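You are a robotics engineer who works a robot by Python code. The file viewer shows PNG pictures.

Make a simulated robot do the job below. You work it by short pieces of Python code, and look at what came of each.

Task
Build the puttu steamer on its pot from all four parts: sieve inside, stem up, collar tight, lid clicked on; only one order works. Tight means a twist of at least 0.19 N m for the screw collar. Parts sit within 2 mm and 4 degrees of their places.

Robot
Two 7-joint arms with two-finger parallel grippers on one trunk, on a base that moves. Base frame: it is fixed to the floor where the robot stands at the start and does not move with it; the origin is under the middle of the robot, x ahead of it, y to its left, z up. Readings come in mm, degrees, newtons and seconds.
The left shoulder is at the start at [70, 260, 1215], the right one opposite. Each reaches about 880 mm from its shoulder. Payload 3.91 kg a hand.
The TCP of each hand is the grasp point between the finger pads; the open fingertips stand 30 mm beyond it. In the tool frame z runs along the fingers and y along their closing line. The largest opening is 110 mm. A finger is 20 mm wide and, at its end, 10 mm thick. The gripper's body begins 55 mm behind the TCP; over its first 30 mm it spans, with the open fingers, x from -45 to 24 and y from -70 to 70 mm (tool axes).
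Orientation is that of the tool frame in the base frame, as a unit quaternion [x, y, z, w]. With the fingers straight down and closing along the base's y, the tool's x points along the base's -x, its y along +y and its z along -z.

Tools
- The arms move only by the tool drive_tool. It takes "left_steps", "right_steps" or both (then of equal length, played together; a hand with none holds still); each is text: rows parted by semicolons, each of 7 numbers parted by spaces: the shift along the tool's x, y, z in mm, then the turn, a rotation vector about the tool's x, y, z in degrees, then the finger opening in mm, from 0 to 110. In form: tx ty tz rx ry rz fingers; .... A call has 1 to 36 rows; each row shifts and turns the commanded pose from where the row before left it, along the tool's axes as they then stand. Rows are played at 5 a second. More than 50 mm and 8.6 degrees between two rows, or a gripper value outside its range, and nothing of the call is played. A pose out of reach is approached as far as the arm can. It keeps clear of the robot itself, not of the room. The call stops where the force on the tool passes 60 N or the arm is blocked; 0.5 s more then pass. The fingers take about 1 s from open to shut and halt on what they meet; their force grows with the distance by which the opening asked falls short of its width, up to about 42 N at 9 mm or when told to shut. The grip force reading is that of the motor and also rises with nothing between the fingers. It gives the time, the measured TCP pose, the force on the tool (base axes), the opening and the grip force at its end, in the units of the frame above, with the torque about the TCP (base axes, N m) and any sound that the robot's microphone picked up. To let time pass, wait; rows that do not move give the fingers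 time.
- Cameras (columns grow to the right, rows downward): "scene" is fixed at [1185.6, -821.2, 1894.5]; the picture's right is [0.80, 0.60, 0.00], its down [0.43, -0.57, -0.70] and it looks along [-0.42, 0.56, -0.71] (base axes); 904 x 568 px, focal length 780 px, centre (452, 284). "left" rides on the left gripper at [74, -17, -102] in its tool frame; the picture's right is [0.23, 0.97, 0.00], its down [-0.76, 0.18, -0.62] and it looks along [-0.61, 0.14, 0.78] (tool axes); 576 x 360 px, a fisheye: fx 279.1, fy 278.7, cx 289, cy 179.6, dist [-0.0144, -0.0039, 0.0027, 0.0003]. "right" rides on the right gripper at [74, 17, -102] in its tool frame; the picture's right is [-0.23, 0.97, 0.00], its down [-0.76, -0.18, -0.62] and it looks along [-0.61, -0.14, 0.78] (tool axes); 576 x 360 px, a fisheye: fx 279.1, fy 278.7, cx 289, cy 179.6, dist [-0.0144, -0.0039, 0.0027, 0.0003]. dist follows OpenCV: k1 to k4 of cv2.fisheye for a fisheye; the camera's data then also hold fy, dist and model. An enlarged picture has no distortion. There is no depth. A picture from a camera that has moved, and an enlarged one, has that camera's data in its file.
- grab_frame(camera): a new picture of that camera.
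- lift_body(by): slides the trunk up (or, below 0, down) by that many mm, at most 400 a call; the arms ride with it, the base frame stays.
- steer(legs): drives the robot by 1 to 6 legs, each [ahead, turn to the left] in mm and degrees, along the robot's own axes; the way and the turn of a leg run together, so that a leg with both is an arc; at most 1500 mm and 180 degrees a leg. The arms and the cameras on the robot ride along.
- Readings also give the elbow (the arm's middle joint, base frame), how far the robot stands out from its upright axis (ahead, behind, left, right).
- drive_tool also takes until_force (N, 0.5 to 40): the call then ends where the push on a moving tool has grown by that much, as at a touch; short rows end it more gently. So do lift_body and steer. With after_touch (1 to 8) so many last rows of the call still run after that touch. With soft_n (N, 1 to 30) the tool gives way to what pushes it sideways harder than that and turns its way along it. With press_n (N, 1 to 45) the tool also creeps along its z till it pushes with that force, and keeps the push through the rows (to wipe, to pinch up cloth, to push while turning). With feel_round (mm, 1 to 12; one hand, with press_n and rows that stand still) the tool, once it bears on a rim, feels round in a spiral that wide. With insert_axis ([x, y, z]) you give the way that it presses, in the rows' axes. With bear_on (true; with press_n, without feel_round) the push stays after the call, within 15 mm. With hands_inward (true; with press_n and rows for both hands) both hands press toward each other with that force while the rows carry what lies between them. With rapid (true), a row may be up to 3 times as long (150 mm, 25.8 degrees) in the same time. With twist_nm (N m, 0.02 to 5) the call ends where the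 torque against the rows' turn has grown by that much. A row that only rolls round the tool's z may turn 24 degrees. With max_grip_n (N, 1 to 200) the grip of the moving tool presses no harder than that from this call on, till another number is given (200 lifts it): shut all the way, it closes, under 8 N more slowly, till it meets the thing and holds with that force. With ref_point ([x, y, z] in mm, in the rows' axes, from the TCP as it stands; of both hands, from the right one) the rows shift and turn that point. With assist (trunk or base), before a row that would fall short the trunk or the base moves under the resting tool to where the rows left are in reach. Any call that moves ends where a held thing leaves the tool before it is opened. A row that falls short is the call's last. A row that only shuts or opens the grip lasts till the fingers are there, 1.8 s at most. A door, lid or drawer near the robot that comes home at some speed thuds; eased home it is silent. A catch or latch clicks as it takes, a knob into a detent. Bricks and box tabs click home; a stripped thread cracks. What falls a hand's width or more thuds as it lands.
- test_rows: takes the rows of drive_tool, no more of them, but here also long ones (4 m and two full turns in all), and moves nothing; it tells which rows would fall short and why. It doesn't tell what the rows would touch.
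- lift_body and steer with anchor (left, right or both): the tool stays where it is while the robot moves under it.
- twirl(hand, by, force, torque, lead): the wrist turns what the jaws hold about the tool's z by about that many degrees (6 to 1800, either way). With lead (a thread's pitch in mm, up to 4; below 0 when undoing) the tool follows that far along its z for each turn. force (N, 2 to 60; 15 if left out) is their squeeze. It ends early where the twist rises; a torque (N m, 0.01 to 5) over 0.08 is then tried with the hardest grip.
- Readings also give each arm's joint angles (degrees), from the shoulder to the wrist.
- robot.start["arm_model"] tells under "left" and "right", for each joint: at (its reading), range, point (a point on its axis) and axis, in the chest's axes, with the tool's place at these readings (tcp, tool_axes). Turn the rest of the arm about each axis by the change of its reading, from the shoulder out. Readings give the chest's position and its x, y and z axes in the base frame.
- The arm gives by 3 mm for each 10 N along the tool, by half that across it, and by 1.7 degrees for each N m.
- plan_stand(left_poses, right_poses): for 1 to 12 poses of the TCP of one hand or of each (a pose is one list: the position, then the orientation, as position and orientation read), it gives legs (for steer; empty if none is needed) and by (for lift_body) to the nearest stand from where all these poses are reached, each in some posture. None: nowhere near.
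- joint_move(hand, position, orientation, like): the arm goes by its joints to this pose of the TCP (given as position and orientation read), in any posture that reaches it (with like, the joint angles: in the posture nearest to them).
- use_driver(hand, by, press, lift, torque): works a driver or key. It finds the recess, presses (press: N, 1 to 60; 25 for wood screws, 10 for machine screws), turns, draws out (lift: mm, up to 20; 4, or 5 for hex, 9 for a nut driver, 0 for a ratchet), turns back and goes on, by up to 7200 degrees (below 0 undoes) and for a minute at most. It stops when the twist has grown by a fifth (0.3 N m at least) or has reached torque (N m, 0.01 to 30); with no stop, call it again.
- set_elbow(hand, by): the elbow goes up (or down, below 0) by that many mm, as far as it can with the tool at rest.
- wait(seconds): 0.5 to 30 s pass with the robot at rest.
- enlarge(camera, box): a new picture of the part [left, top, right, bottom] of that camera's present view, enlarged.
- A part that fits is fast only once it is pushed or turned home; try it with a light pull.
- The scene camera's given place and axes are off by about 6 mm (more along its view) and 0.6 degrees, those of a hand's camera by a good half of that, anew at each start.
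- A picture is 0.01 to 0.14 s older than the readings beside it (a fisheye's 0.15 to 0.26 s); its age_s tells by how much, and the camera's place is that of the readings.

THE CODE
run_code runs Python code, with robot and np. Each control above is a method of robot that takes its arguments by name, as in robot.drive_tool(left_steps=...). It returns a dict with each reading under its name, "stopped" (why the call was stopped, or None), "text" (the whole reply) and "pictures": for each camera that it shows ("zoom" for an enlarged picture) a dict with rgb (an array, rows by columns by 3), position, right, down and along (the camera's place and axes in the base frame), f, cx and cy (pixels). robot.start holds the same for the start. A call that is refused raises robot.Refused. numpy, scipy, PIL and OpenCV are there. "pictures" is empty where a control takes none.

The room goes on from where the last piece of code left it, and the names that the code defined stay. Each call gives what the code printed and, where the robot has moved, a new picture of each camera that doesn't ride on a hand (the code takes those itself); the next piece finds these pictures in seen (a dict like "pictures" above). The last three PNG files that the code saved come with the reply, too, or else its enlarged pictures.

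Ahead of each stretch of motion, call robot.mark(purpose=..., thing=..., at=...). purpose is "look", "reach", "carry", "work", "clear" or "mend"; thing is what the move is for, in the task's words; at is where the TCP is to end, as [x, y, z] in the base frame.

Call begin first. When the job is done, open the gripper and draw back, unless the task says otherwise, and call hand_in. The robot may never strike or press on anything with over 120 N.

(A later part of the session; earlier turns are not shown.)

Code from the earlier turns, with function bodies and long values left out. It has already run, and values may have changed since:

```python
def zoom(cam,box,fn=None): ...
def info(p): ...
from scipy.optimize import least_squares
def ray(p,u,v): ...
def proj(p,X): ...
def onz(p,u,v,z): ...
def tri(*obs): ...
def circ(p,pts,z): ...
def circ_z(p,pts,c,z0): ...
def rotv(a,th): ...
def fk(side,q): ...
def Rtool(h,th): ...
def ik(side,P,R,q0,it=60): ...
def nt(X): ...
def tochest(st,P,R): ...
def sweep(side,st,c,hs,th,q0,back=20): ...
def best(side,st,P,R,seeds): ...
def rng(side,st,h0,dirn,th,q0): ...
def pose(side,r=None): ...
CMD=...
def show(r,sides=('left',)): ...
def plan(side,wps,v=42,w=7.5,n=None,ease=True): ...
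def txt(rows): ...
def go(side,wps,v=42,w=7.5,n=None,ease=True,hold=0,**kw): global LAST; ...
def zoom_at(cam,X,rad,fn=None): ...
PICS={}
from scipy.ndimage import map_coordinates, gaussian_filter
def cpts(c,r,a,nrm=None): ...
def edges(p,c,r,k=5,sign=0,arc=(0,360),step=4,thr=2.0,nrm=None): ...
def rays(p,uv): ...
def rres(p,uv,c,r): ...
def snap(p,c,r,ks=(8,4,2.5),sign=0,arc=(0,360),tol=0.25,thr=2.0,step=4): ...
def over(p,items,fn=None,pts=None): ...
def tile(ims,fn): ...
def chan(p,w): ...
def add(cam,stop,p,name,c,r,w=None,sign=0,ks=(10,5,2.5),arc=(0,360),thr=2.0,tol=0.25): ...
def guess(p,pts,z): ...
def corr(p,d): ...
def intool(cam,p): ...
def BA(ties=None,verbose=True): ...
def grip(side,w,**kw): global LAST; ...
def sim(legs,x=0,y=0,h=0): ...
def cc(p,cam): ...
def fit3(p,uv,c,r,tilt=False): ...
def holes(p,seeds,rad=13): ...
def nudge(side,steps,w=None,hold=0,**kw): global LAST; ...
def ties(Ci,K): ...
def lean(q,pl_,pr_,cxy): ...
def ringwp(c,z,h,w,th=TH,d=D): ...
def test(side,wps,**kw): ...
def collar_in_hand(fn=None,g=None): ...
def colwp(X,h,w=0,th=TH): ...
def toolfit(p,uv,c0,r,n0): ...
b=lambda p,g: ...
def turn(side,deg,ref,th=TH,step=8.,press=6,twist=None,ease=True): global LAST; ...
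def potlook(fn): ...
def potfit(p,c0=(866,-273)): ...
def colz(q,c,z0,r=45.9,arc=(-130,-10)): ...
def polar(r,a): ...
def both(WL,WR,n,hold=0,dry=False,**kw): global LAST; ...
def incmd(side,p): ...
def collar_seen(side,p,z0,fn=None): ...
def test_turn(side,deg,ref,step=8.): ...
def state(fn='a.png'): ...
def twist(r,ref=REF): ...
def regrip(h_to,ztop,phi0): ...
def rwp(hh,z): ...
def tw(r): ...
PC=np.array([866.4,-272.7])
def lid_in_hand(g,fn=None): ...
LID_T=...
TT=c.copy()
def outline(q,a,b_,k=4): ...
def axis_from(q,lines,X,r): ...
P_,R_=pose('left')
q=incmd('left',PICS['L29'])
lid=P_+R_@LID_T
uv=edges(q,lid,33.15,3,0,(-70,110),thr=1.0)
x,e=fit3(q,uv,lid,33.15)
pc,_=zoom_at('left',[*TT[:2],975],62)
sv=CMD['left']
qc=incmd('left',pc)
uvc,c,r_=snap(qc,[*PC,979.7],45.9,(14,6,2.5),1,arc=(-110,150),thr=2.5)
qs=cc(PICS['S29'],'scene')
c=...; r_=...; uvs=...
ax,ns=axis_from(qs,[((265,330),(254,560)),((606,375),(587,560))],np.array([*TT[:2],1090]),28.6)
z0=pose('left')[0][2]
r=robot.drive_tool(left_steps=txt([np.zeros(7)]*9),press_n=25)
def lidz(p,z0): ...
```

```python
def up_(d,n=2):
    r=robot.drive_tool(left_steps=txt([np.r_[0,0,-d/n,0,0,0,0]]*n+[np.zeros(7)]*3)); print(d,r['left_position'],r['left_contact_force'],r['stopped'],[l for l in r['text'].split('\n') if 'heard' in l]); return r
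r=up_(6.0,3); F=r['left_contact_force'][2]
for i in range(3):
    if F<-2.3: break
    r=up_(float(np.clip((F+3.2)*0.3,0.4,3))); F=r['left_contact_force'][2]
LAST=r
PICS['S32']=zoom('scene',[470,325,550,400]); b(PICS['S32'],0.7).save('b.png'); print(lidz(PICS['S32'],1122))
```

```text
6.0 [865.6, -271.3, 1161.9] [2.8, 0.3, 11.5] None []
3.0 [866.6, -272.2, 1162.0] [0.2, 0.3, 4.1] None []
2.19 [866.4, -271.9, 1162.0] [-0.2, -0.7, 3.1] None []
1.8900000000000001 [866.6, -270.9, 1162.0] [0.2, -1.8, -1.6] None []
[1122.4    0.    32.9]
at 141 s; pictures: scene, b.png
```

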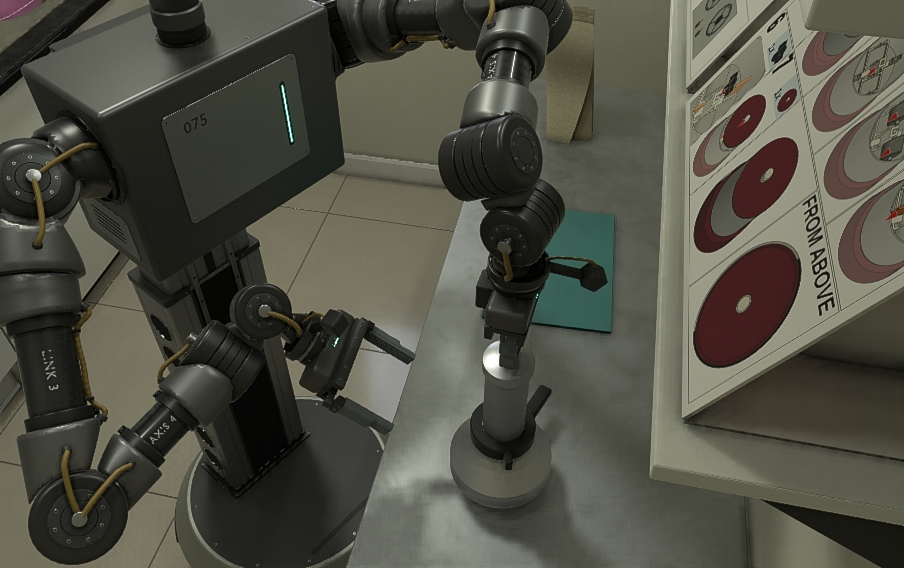

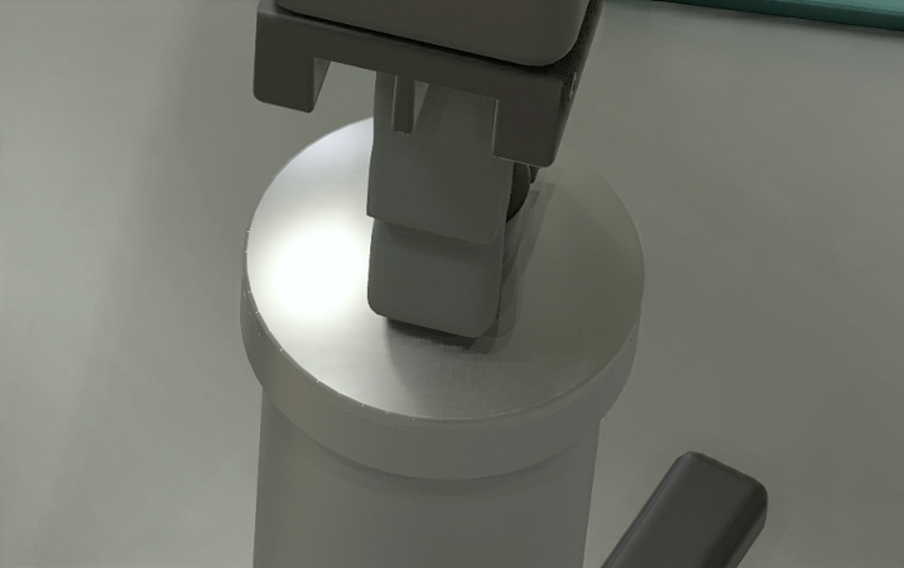

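```python
r=up_(0.8); LAST=r
p=zoom('scene',[470,325,550,400]); lz=lidz(p,1122); print(lz)
if r['left_contact_force'][2]<-2.2 and lz[0]<1123.2:
    robot.mark(purpose="clear",thing="lid",at=[760,-130,1215])
    P_,R_=pose('left'); CMD['left']=[P_+[0,0,1],Rtool(20,90),20.,90.,0.]
    r=grip('left',60)
    c=CMD['left'][0]
    r=go('left',[(c[0],c[1],1200,20,90,66),(825,-215,1218,20,90,80),(760,-110,1215,20,90,90)],v=30,hold=1)
    PICS['S33']=zoom('scene',[430,325,575,520]); b(PICS['S33'],0.7).save('a.png')
    PICS['S34']=zoom('scene',[470,325,550,400]); b(PICS['S34'],0.7).save('b.png'); print(lidz(PICS['S34'],1122))
    PICS['S35']=state('c.png')
```

```text
0.8 [866.8, -270.8, 1162.0] [0.4, -0.6, -4.9] None []
[1122.5    0.3   33. ]
t 143.9 stopped None
left [ 867.1 -270.4 1161.9] dP [ 0.3  0.4 -1.1] dR [-0.5 -0.1  0.1] F [-0.3, 0.4, 0.7] M [0.02, 0.01, -0.02] w 59.7 g 0.1 
  q [116.0, -1.2, -116.0, 75.8, -70.0, 31.6, 10.0] elb [720.7, -71.1, 1467.2]
["left joints allow a turn about the tool's z of: [200.0, -160.0]"]
t 146.6 stopped None
left [ 758.  -112.7 1217.5] dP [-2.  -2.7  2.5] dR [ 0.  -0.2  0. ] F [-0.4, 0.7, 0.6] M [-0.03, -0.02, 0.03] w 90.2 g 0.0 
  q [128.8, 26.8, -111.6, 118.2, -71.1, 28.7, 22.8] elb [664.8, 113.9, 1527.3]
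["left joints allow a turn about the tool's z of: [200.0, -150.0]"]
[1123.1   -0.4   33. ]
pot [ 866.3 -272.7  909.2] 90 collar bottom 960.6 64
at 147 s; pictures: scene, a.png, b.png, c.png
```

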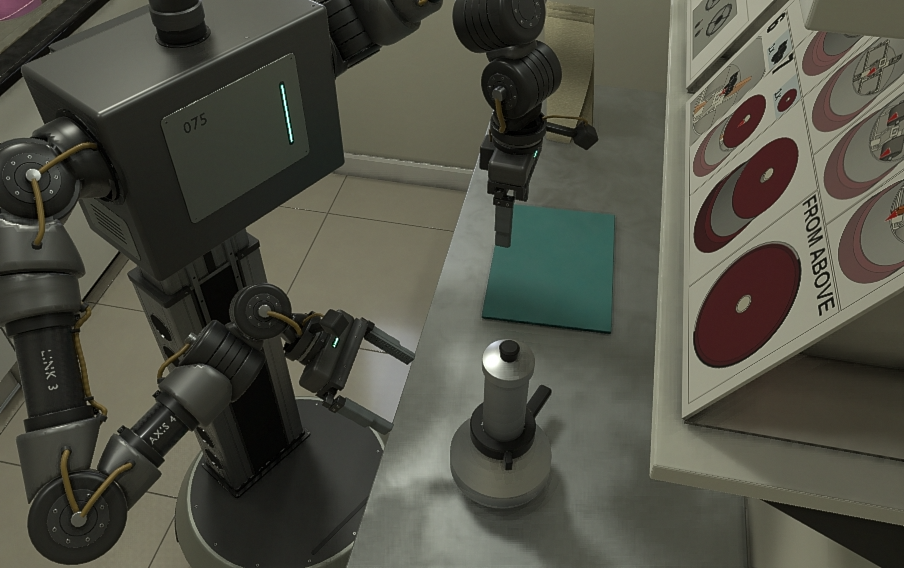

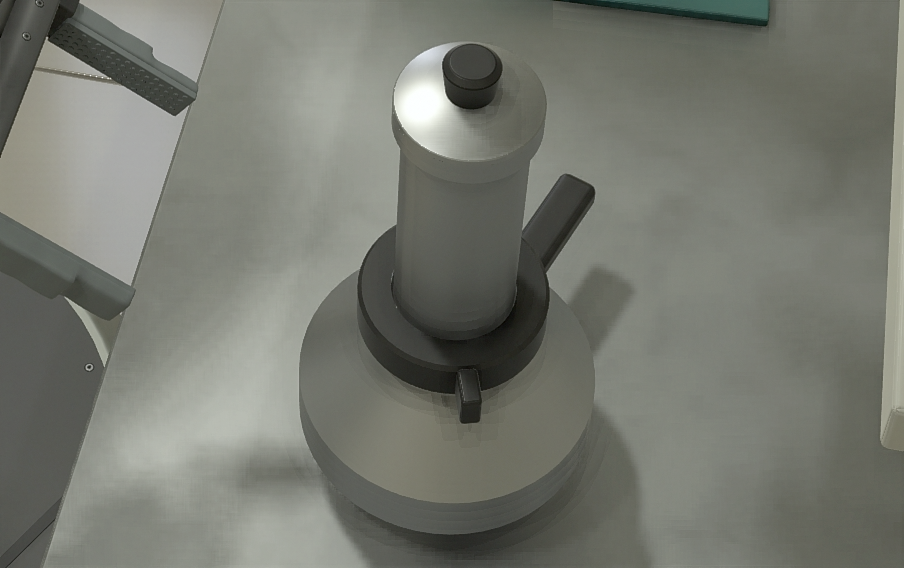

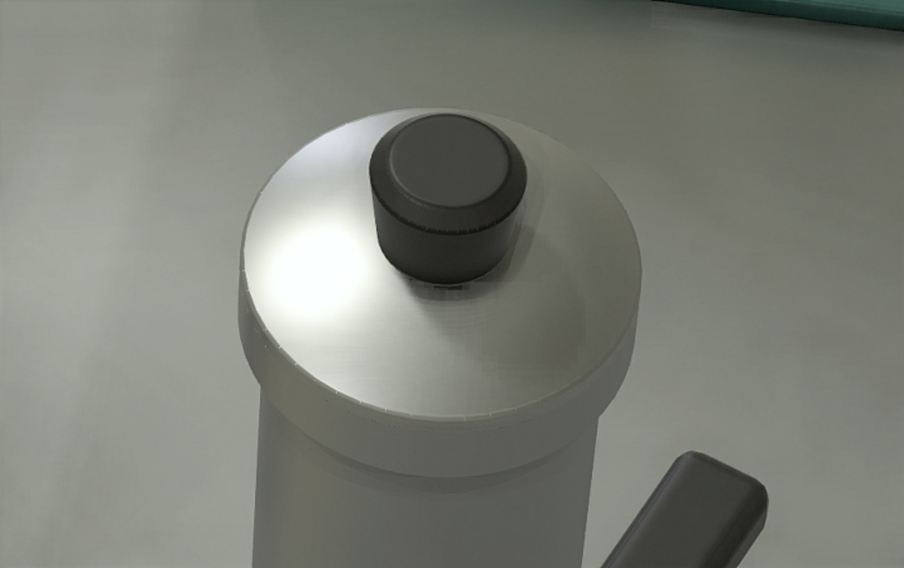

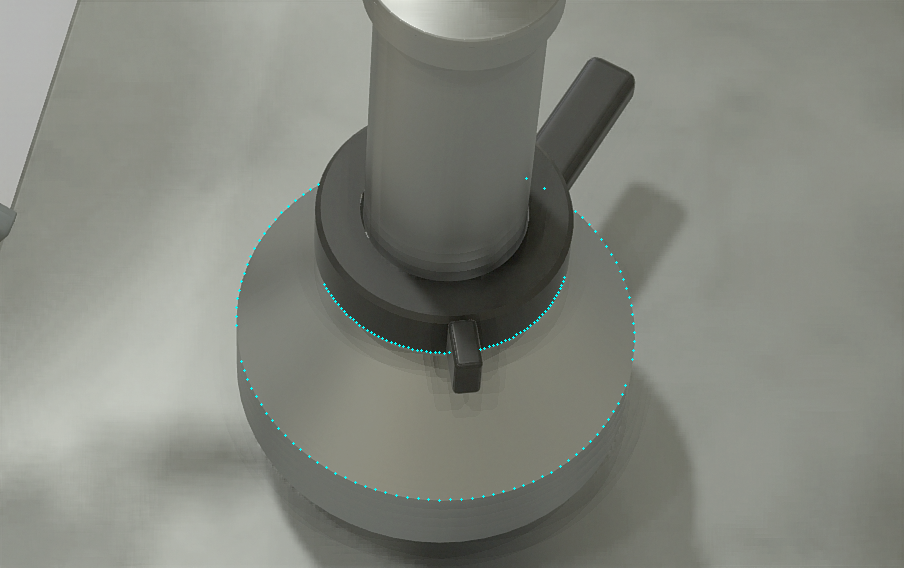

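```python
p,f=zoom_at('left',[866,-272.5,1050],120); 
pr2=robot.grab_frame(camera='right')['pictures']['right']
tile([b(p,0.7),b(pr2,0.7)],'a.png')
p2,_=zoom_at('left',[866,-272.5,1122],48); q2=cc(p2,'left'); q2['rgb']=np.array(b(q2,0.7))
uv,c,r_=snap(q2,[866.6,-272.3,1122.5],33.1,(16,6,2),0,thr=1.0); print(c,r_,len(uv)); x,e=fit3(q2,uv,c,33.1,True); print(x[:3],np.degrees(x[3:]),e)
over(q2,[(c,r_)],'b.png',[uv])
qs=cc(PICS['S33'],'scene'); print(lean(qs,[(400,165),(394,270)],[(529,170),(519,275)],[866.3,-272.7]))
```

```text
[ 866.  -271.2 1122.5] 32.983768692757785 50
[ 866.  -271.2 1122.5] [ 0.1 -0.3] 0.09853204691425706
[[ 866.9 -272.3 1075. ]
 [ 867.1 -272.2  993.4]]
at 147 s; pictures: a.png, b.png
```

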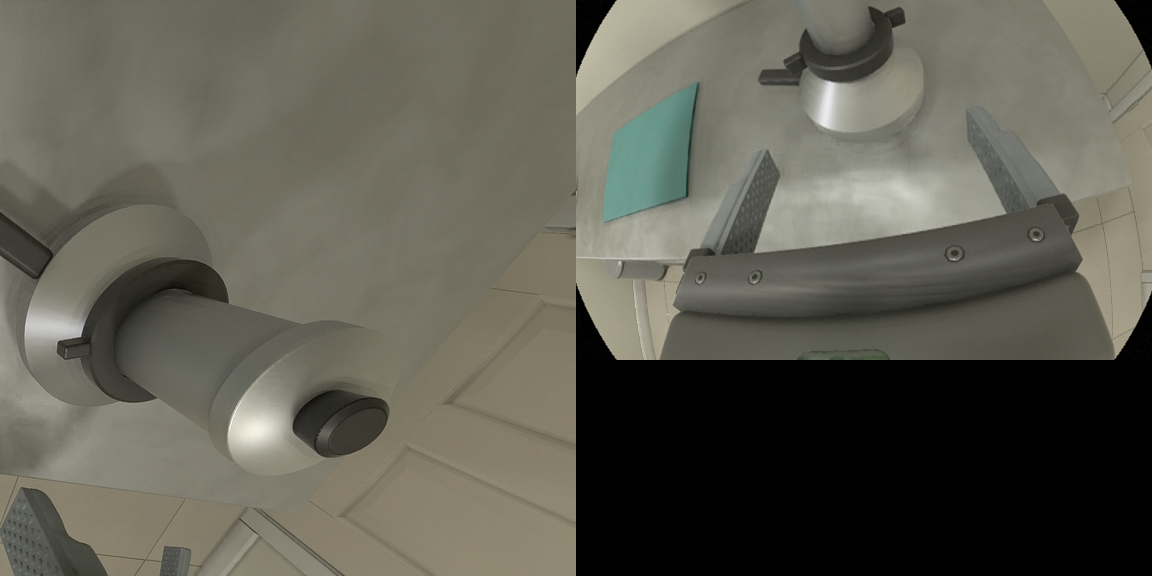

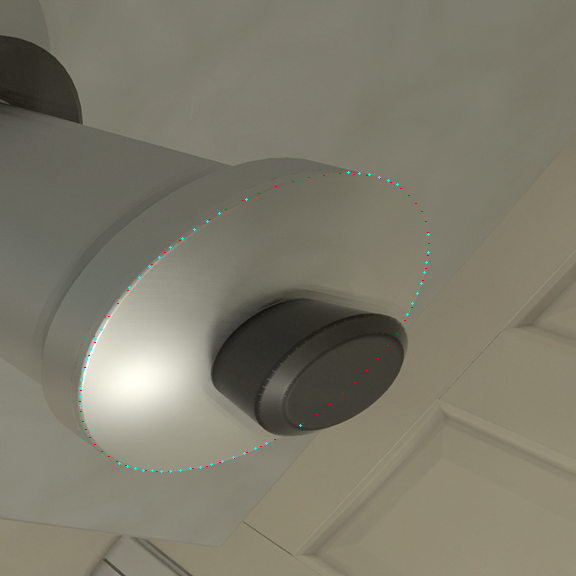

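Request:
hand_in()

```text
Handed in.
```

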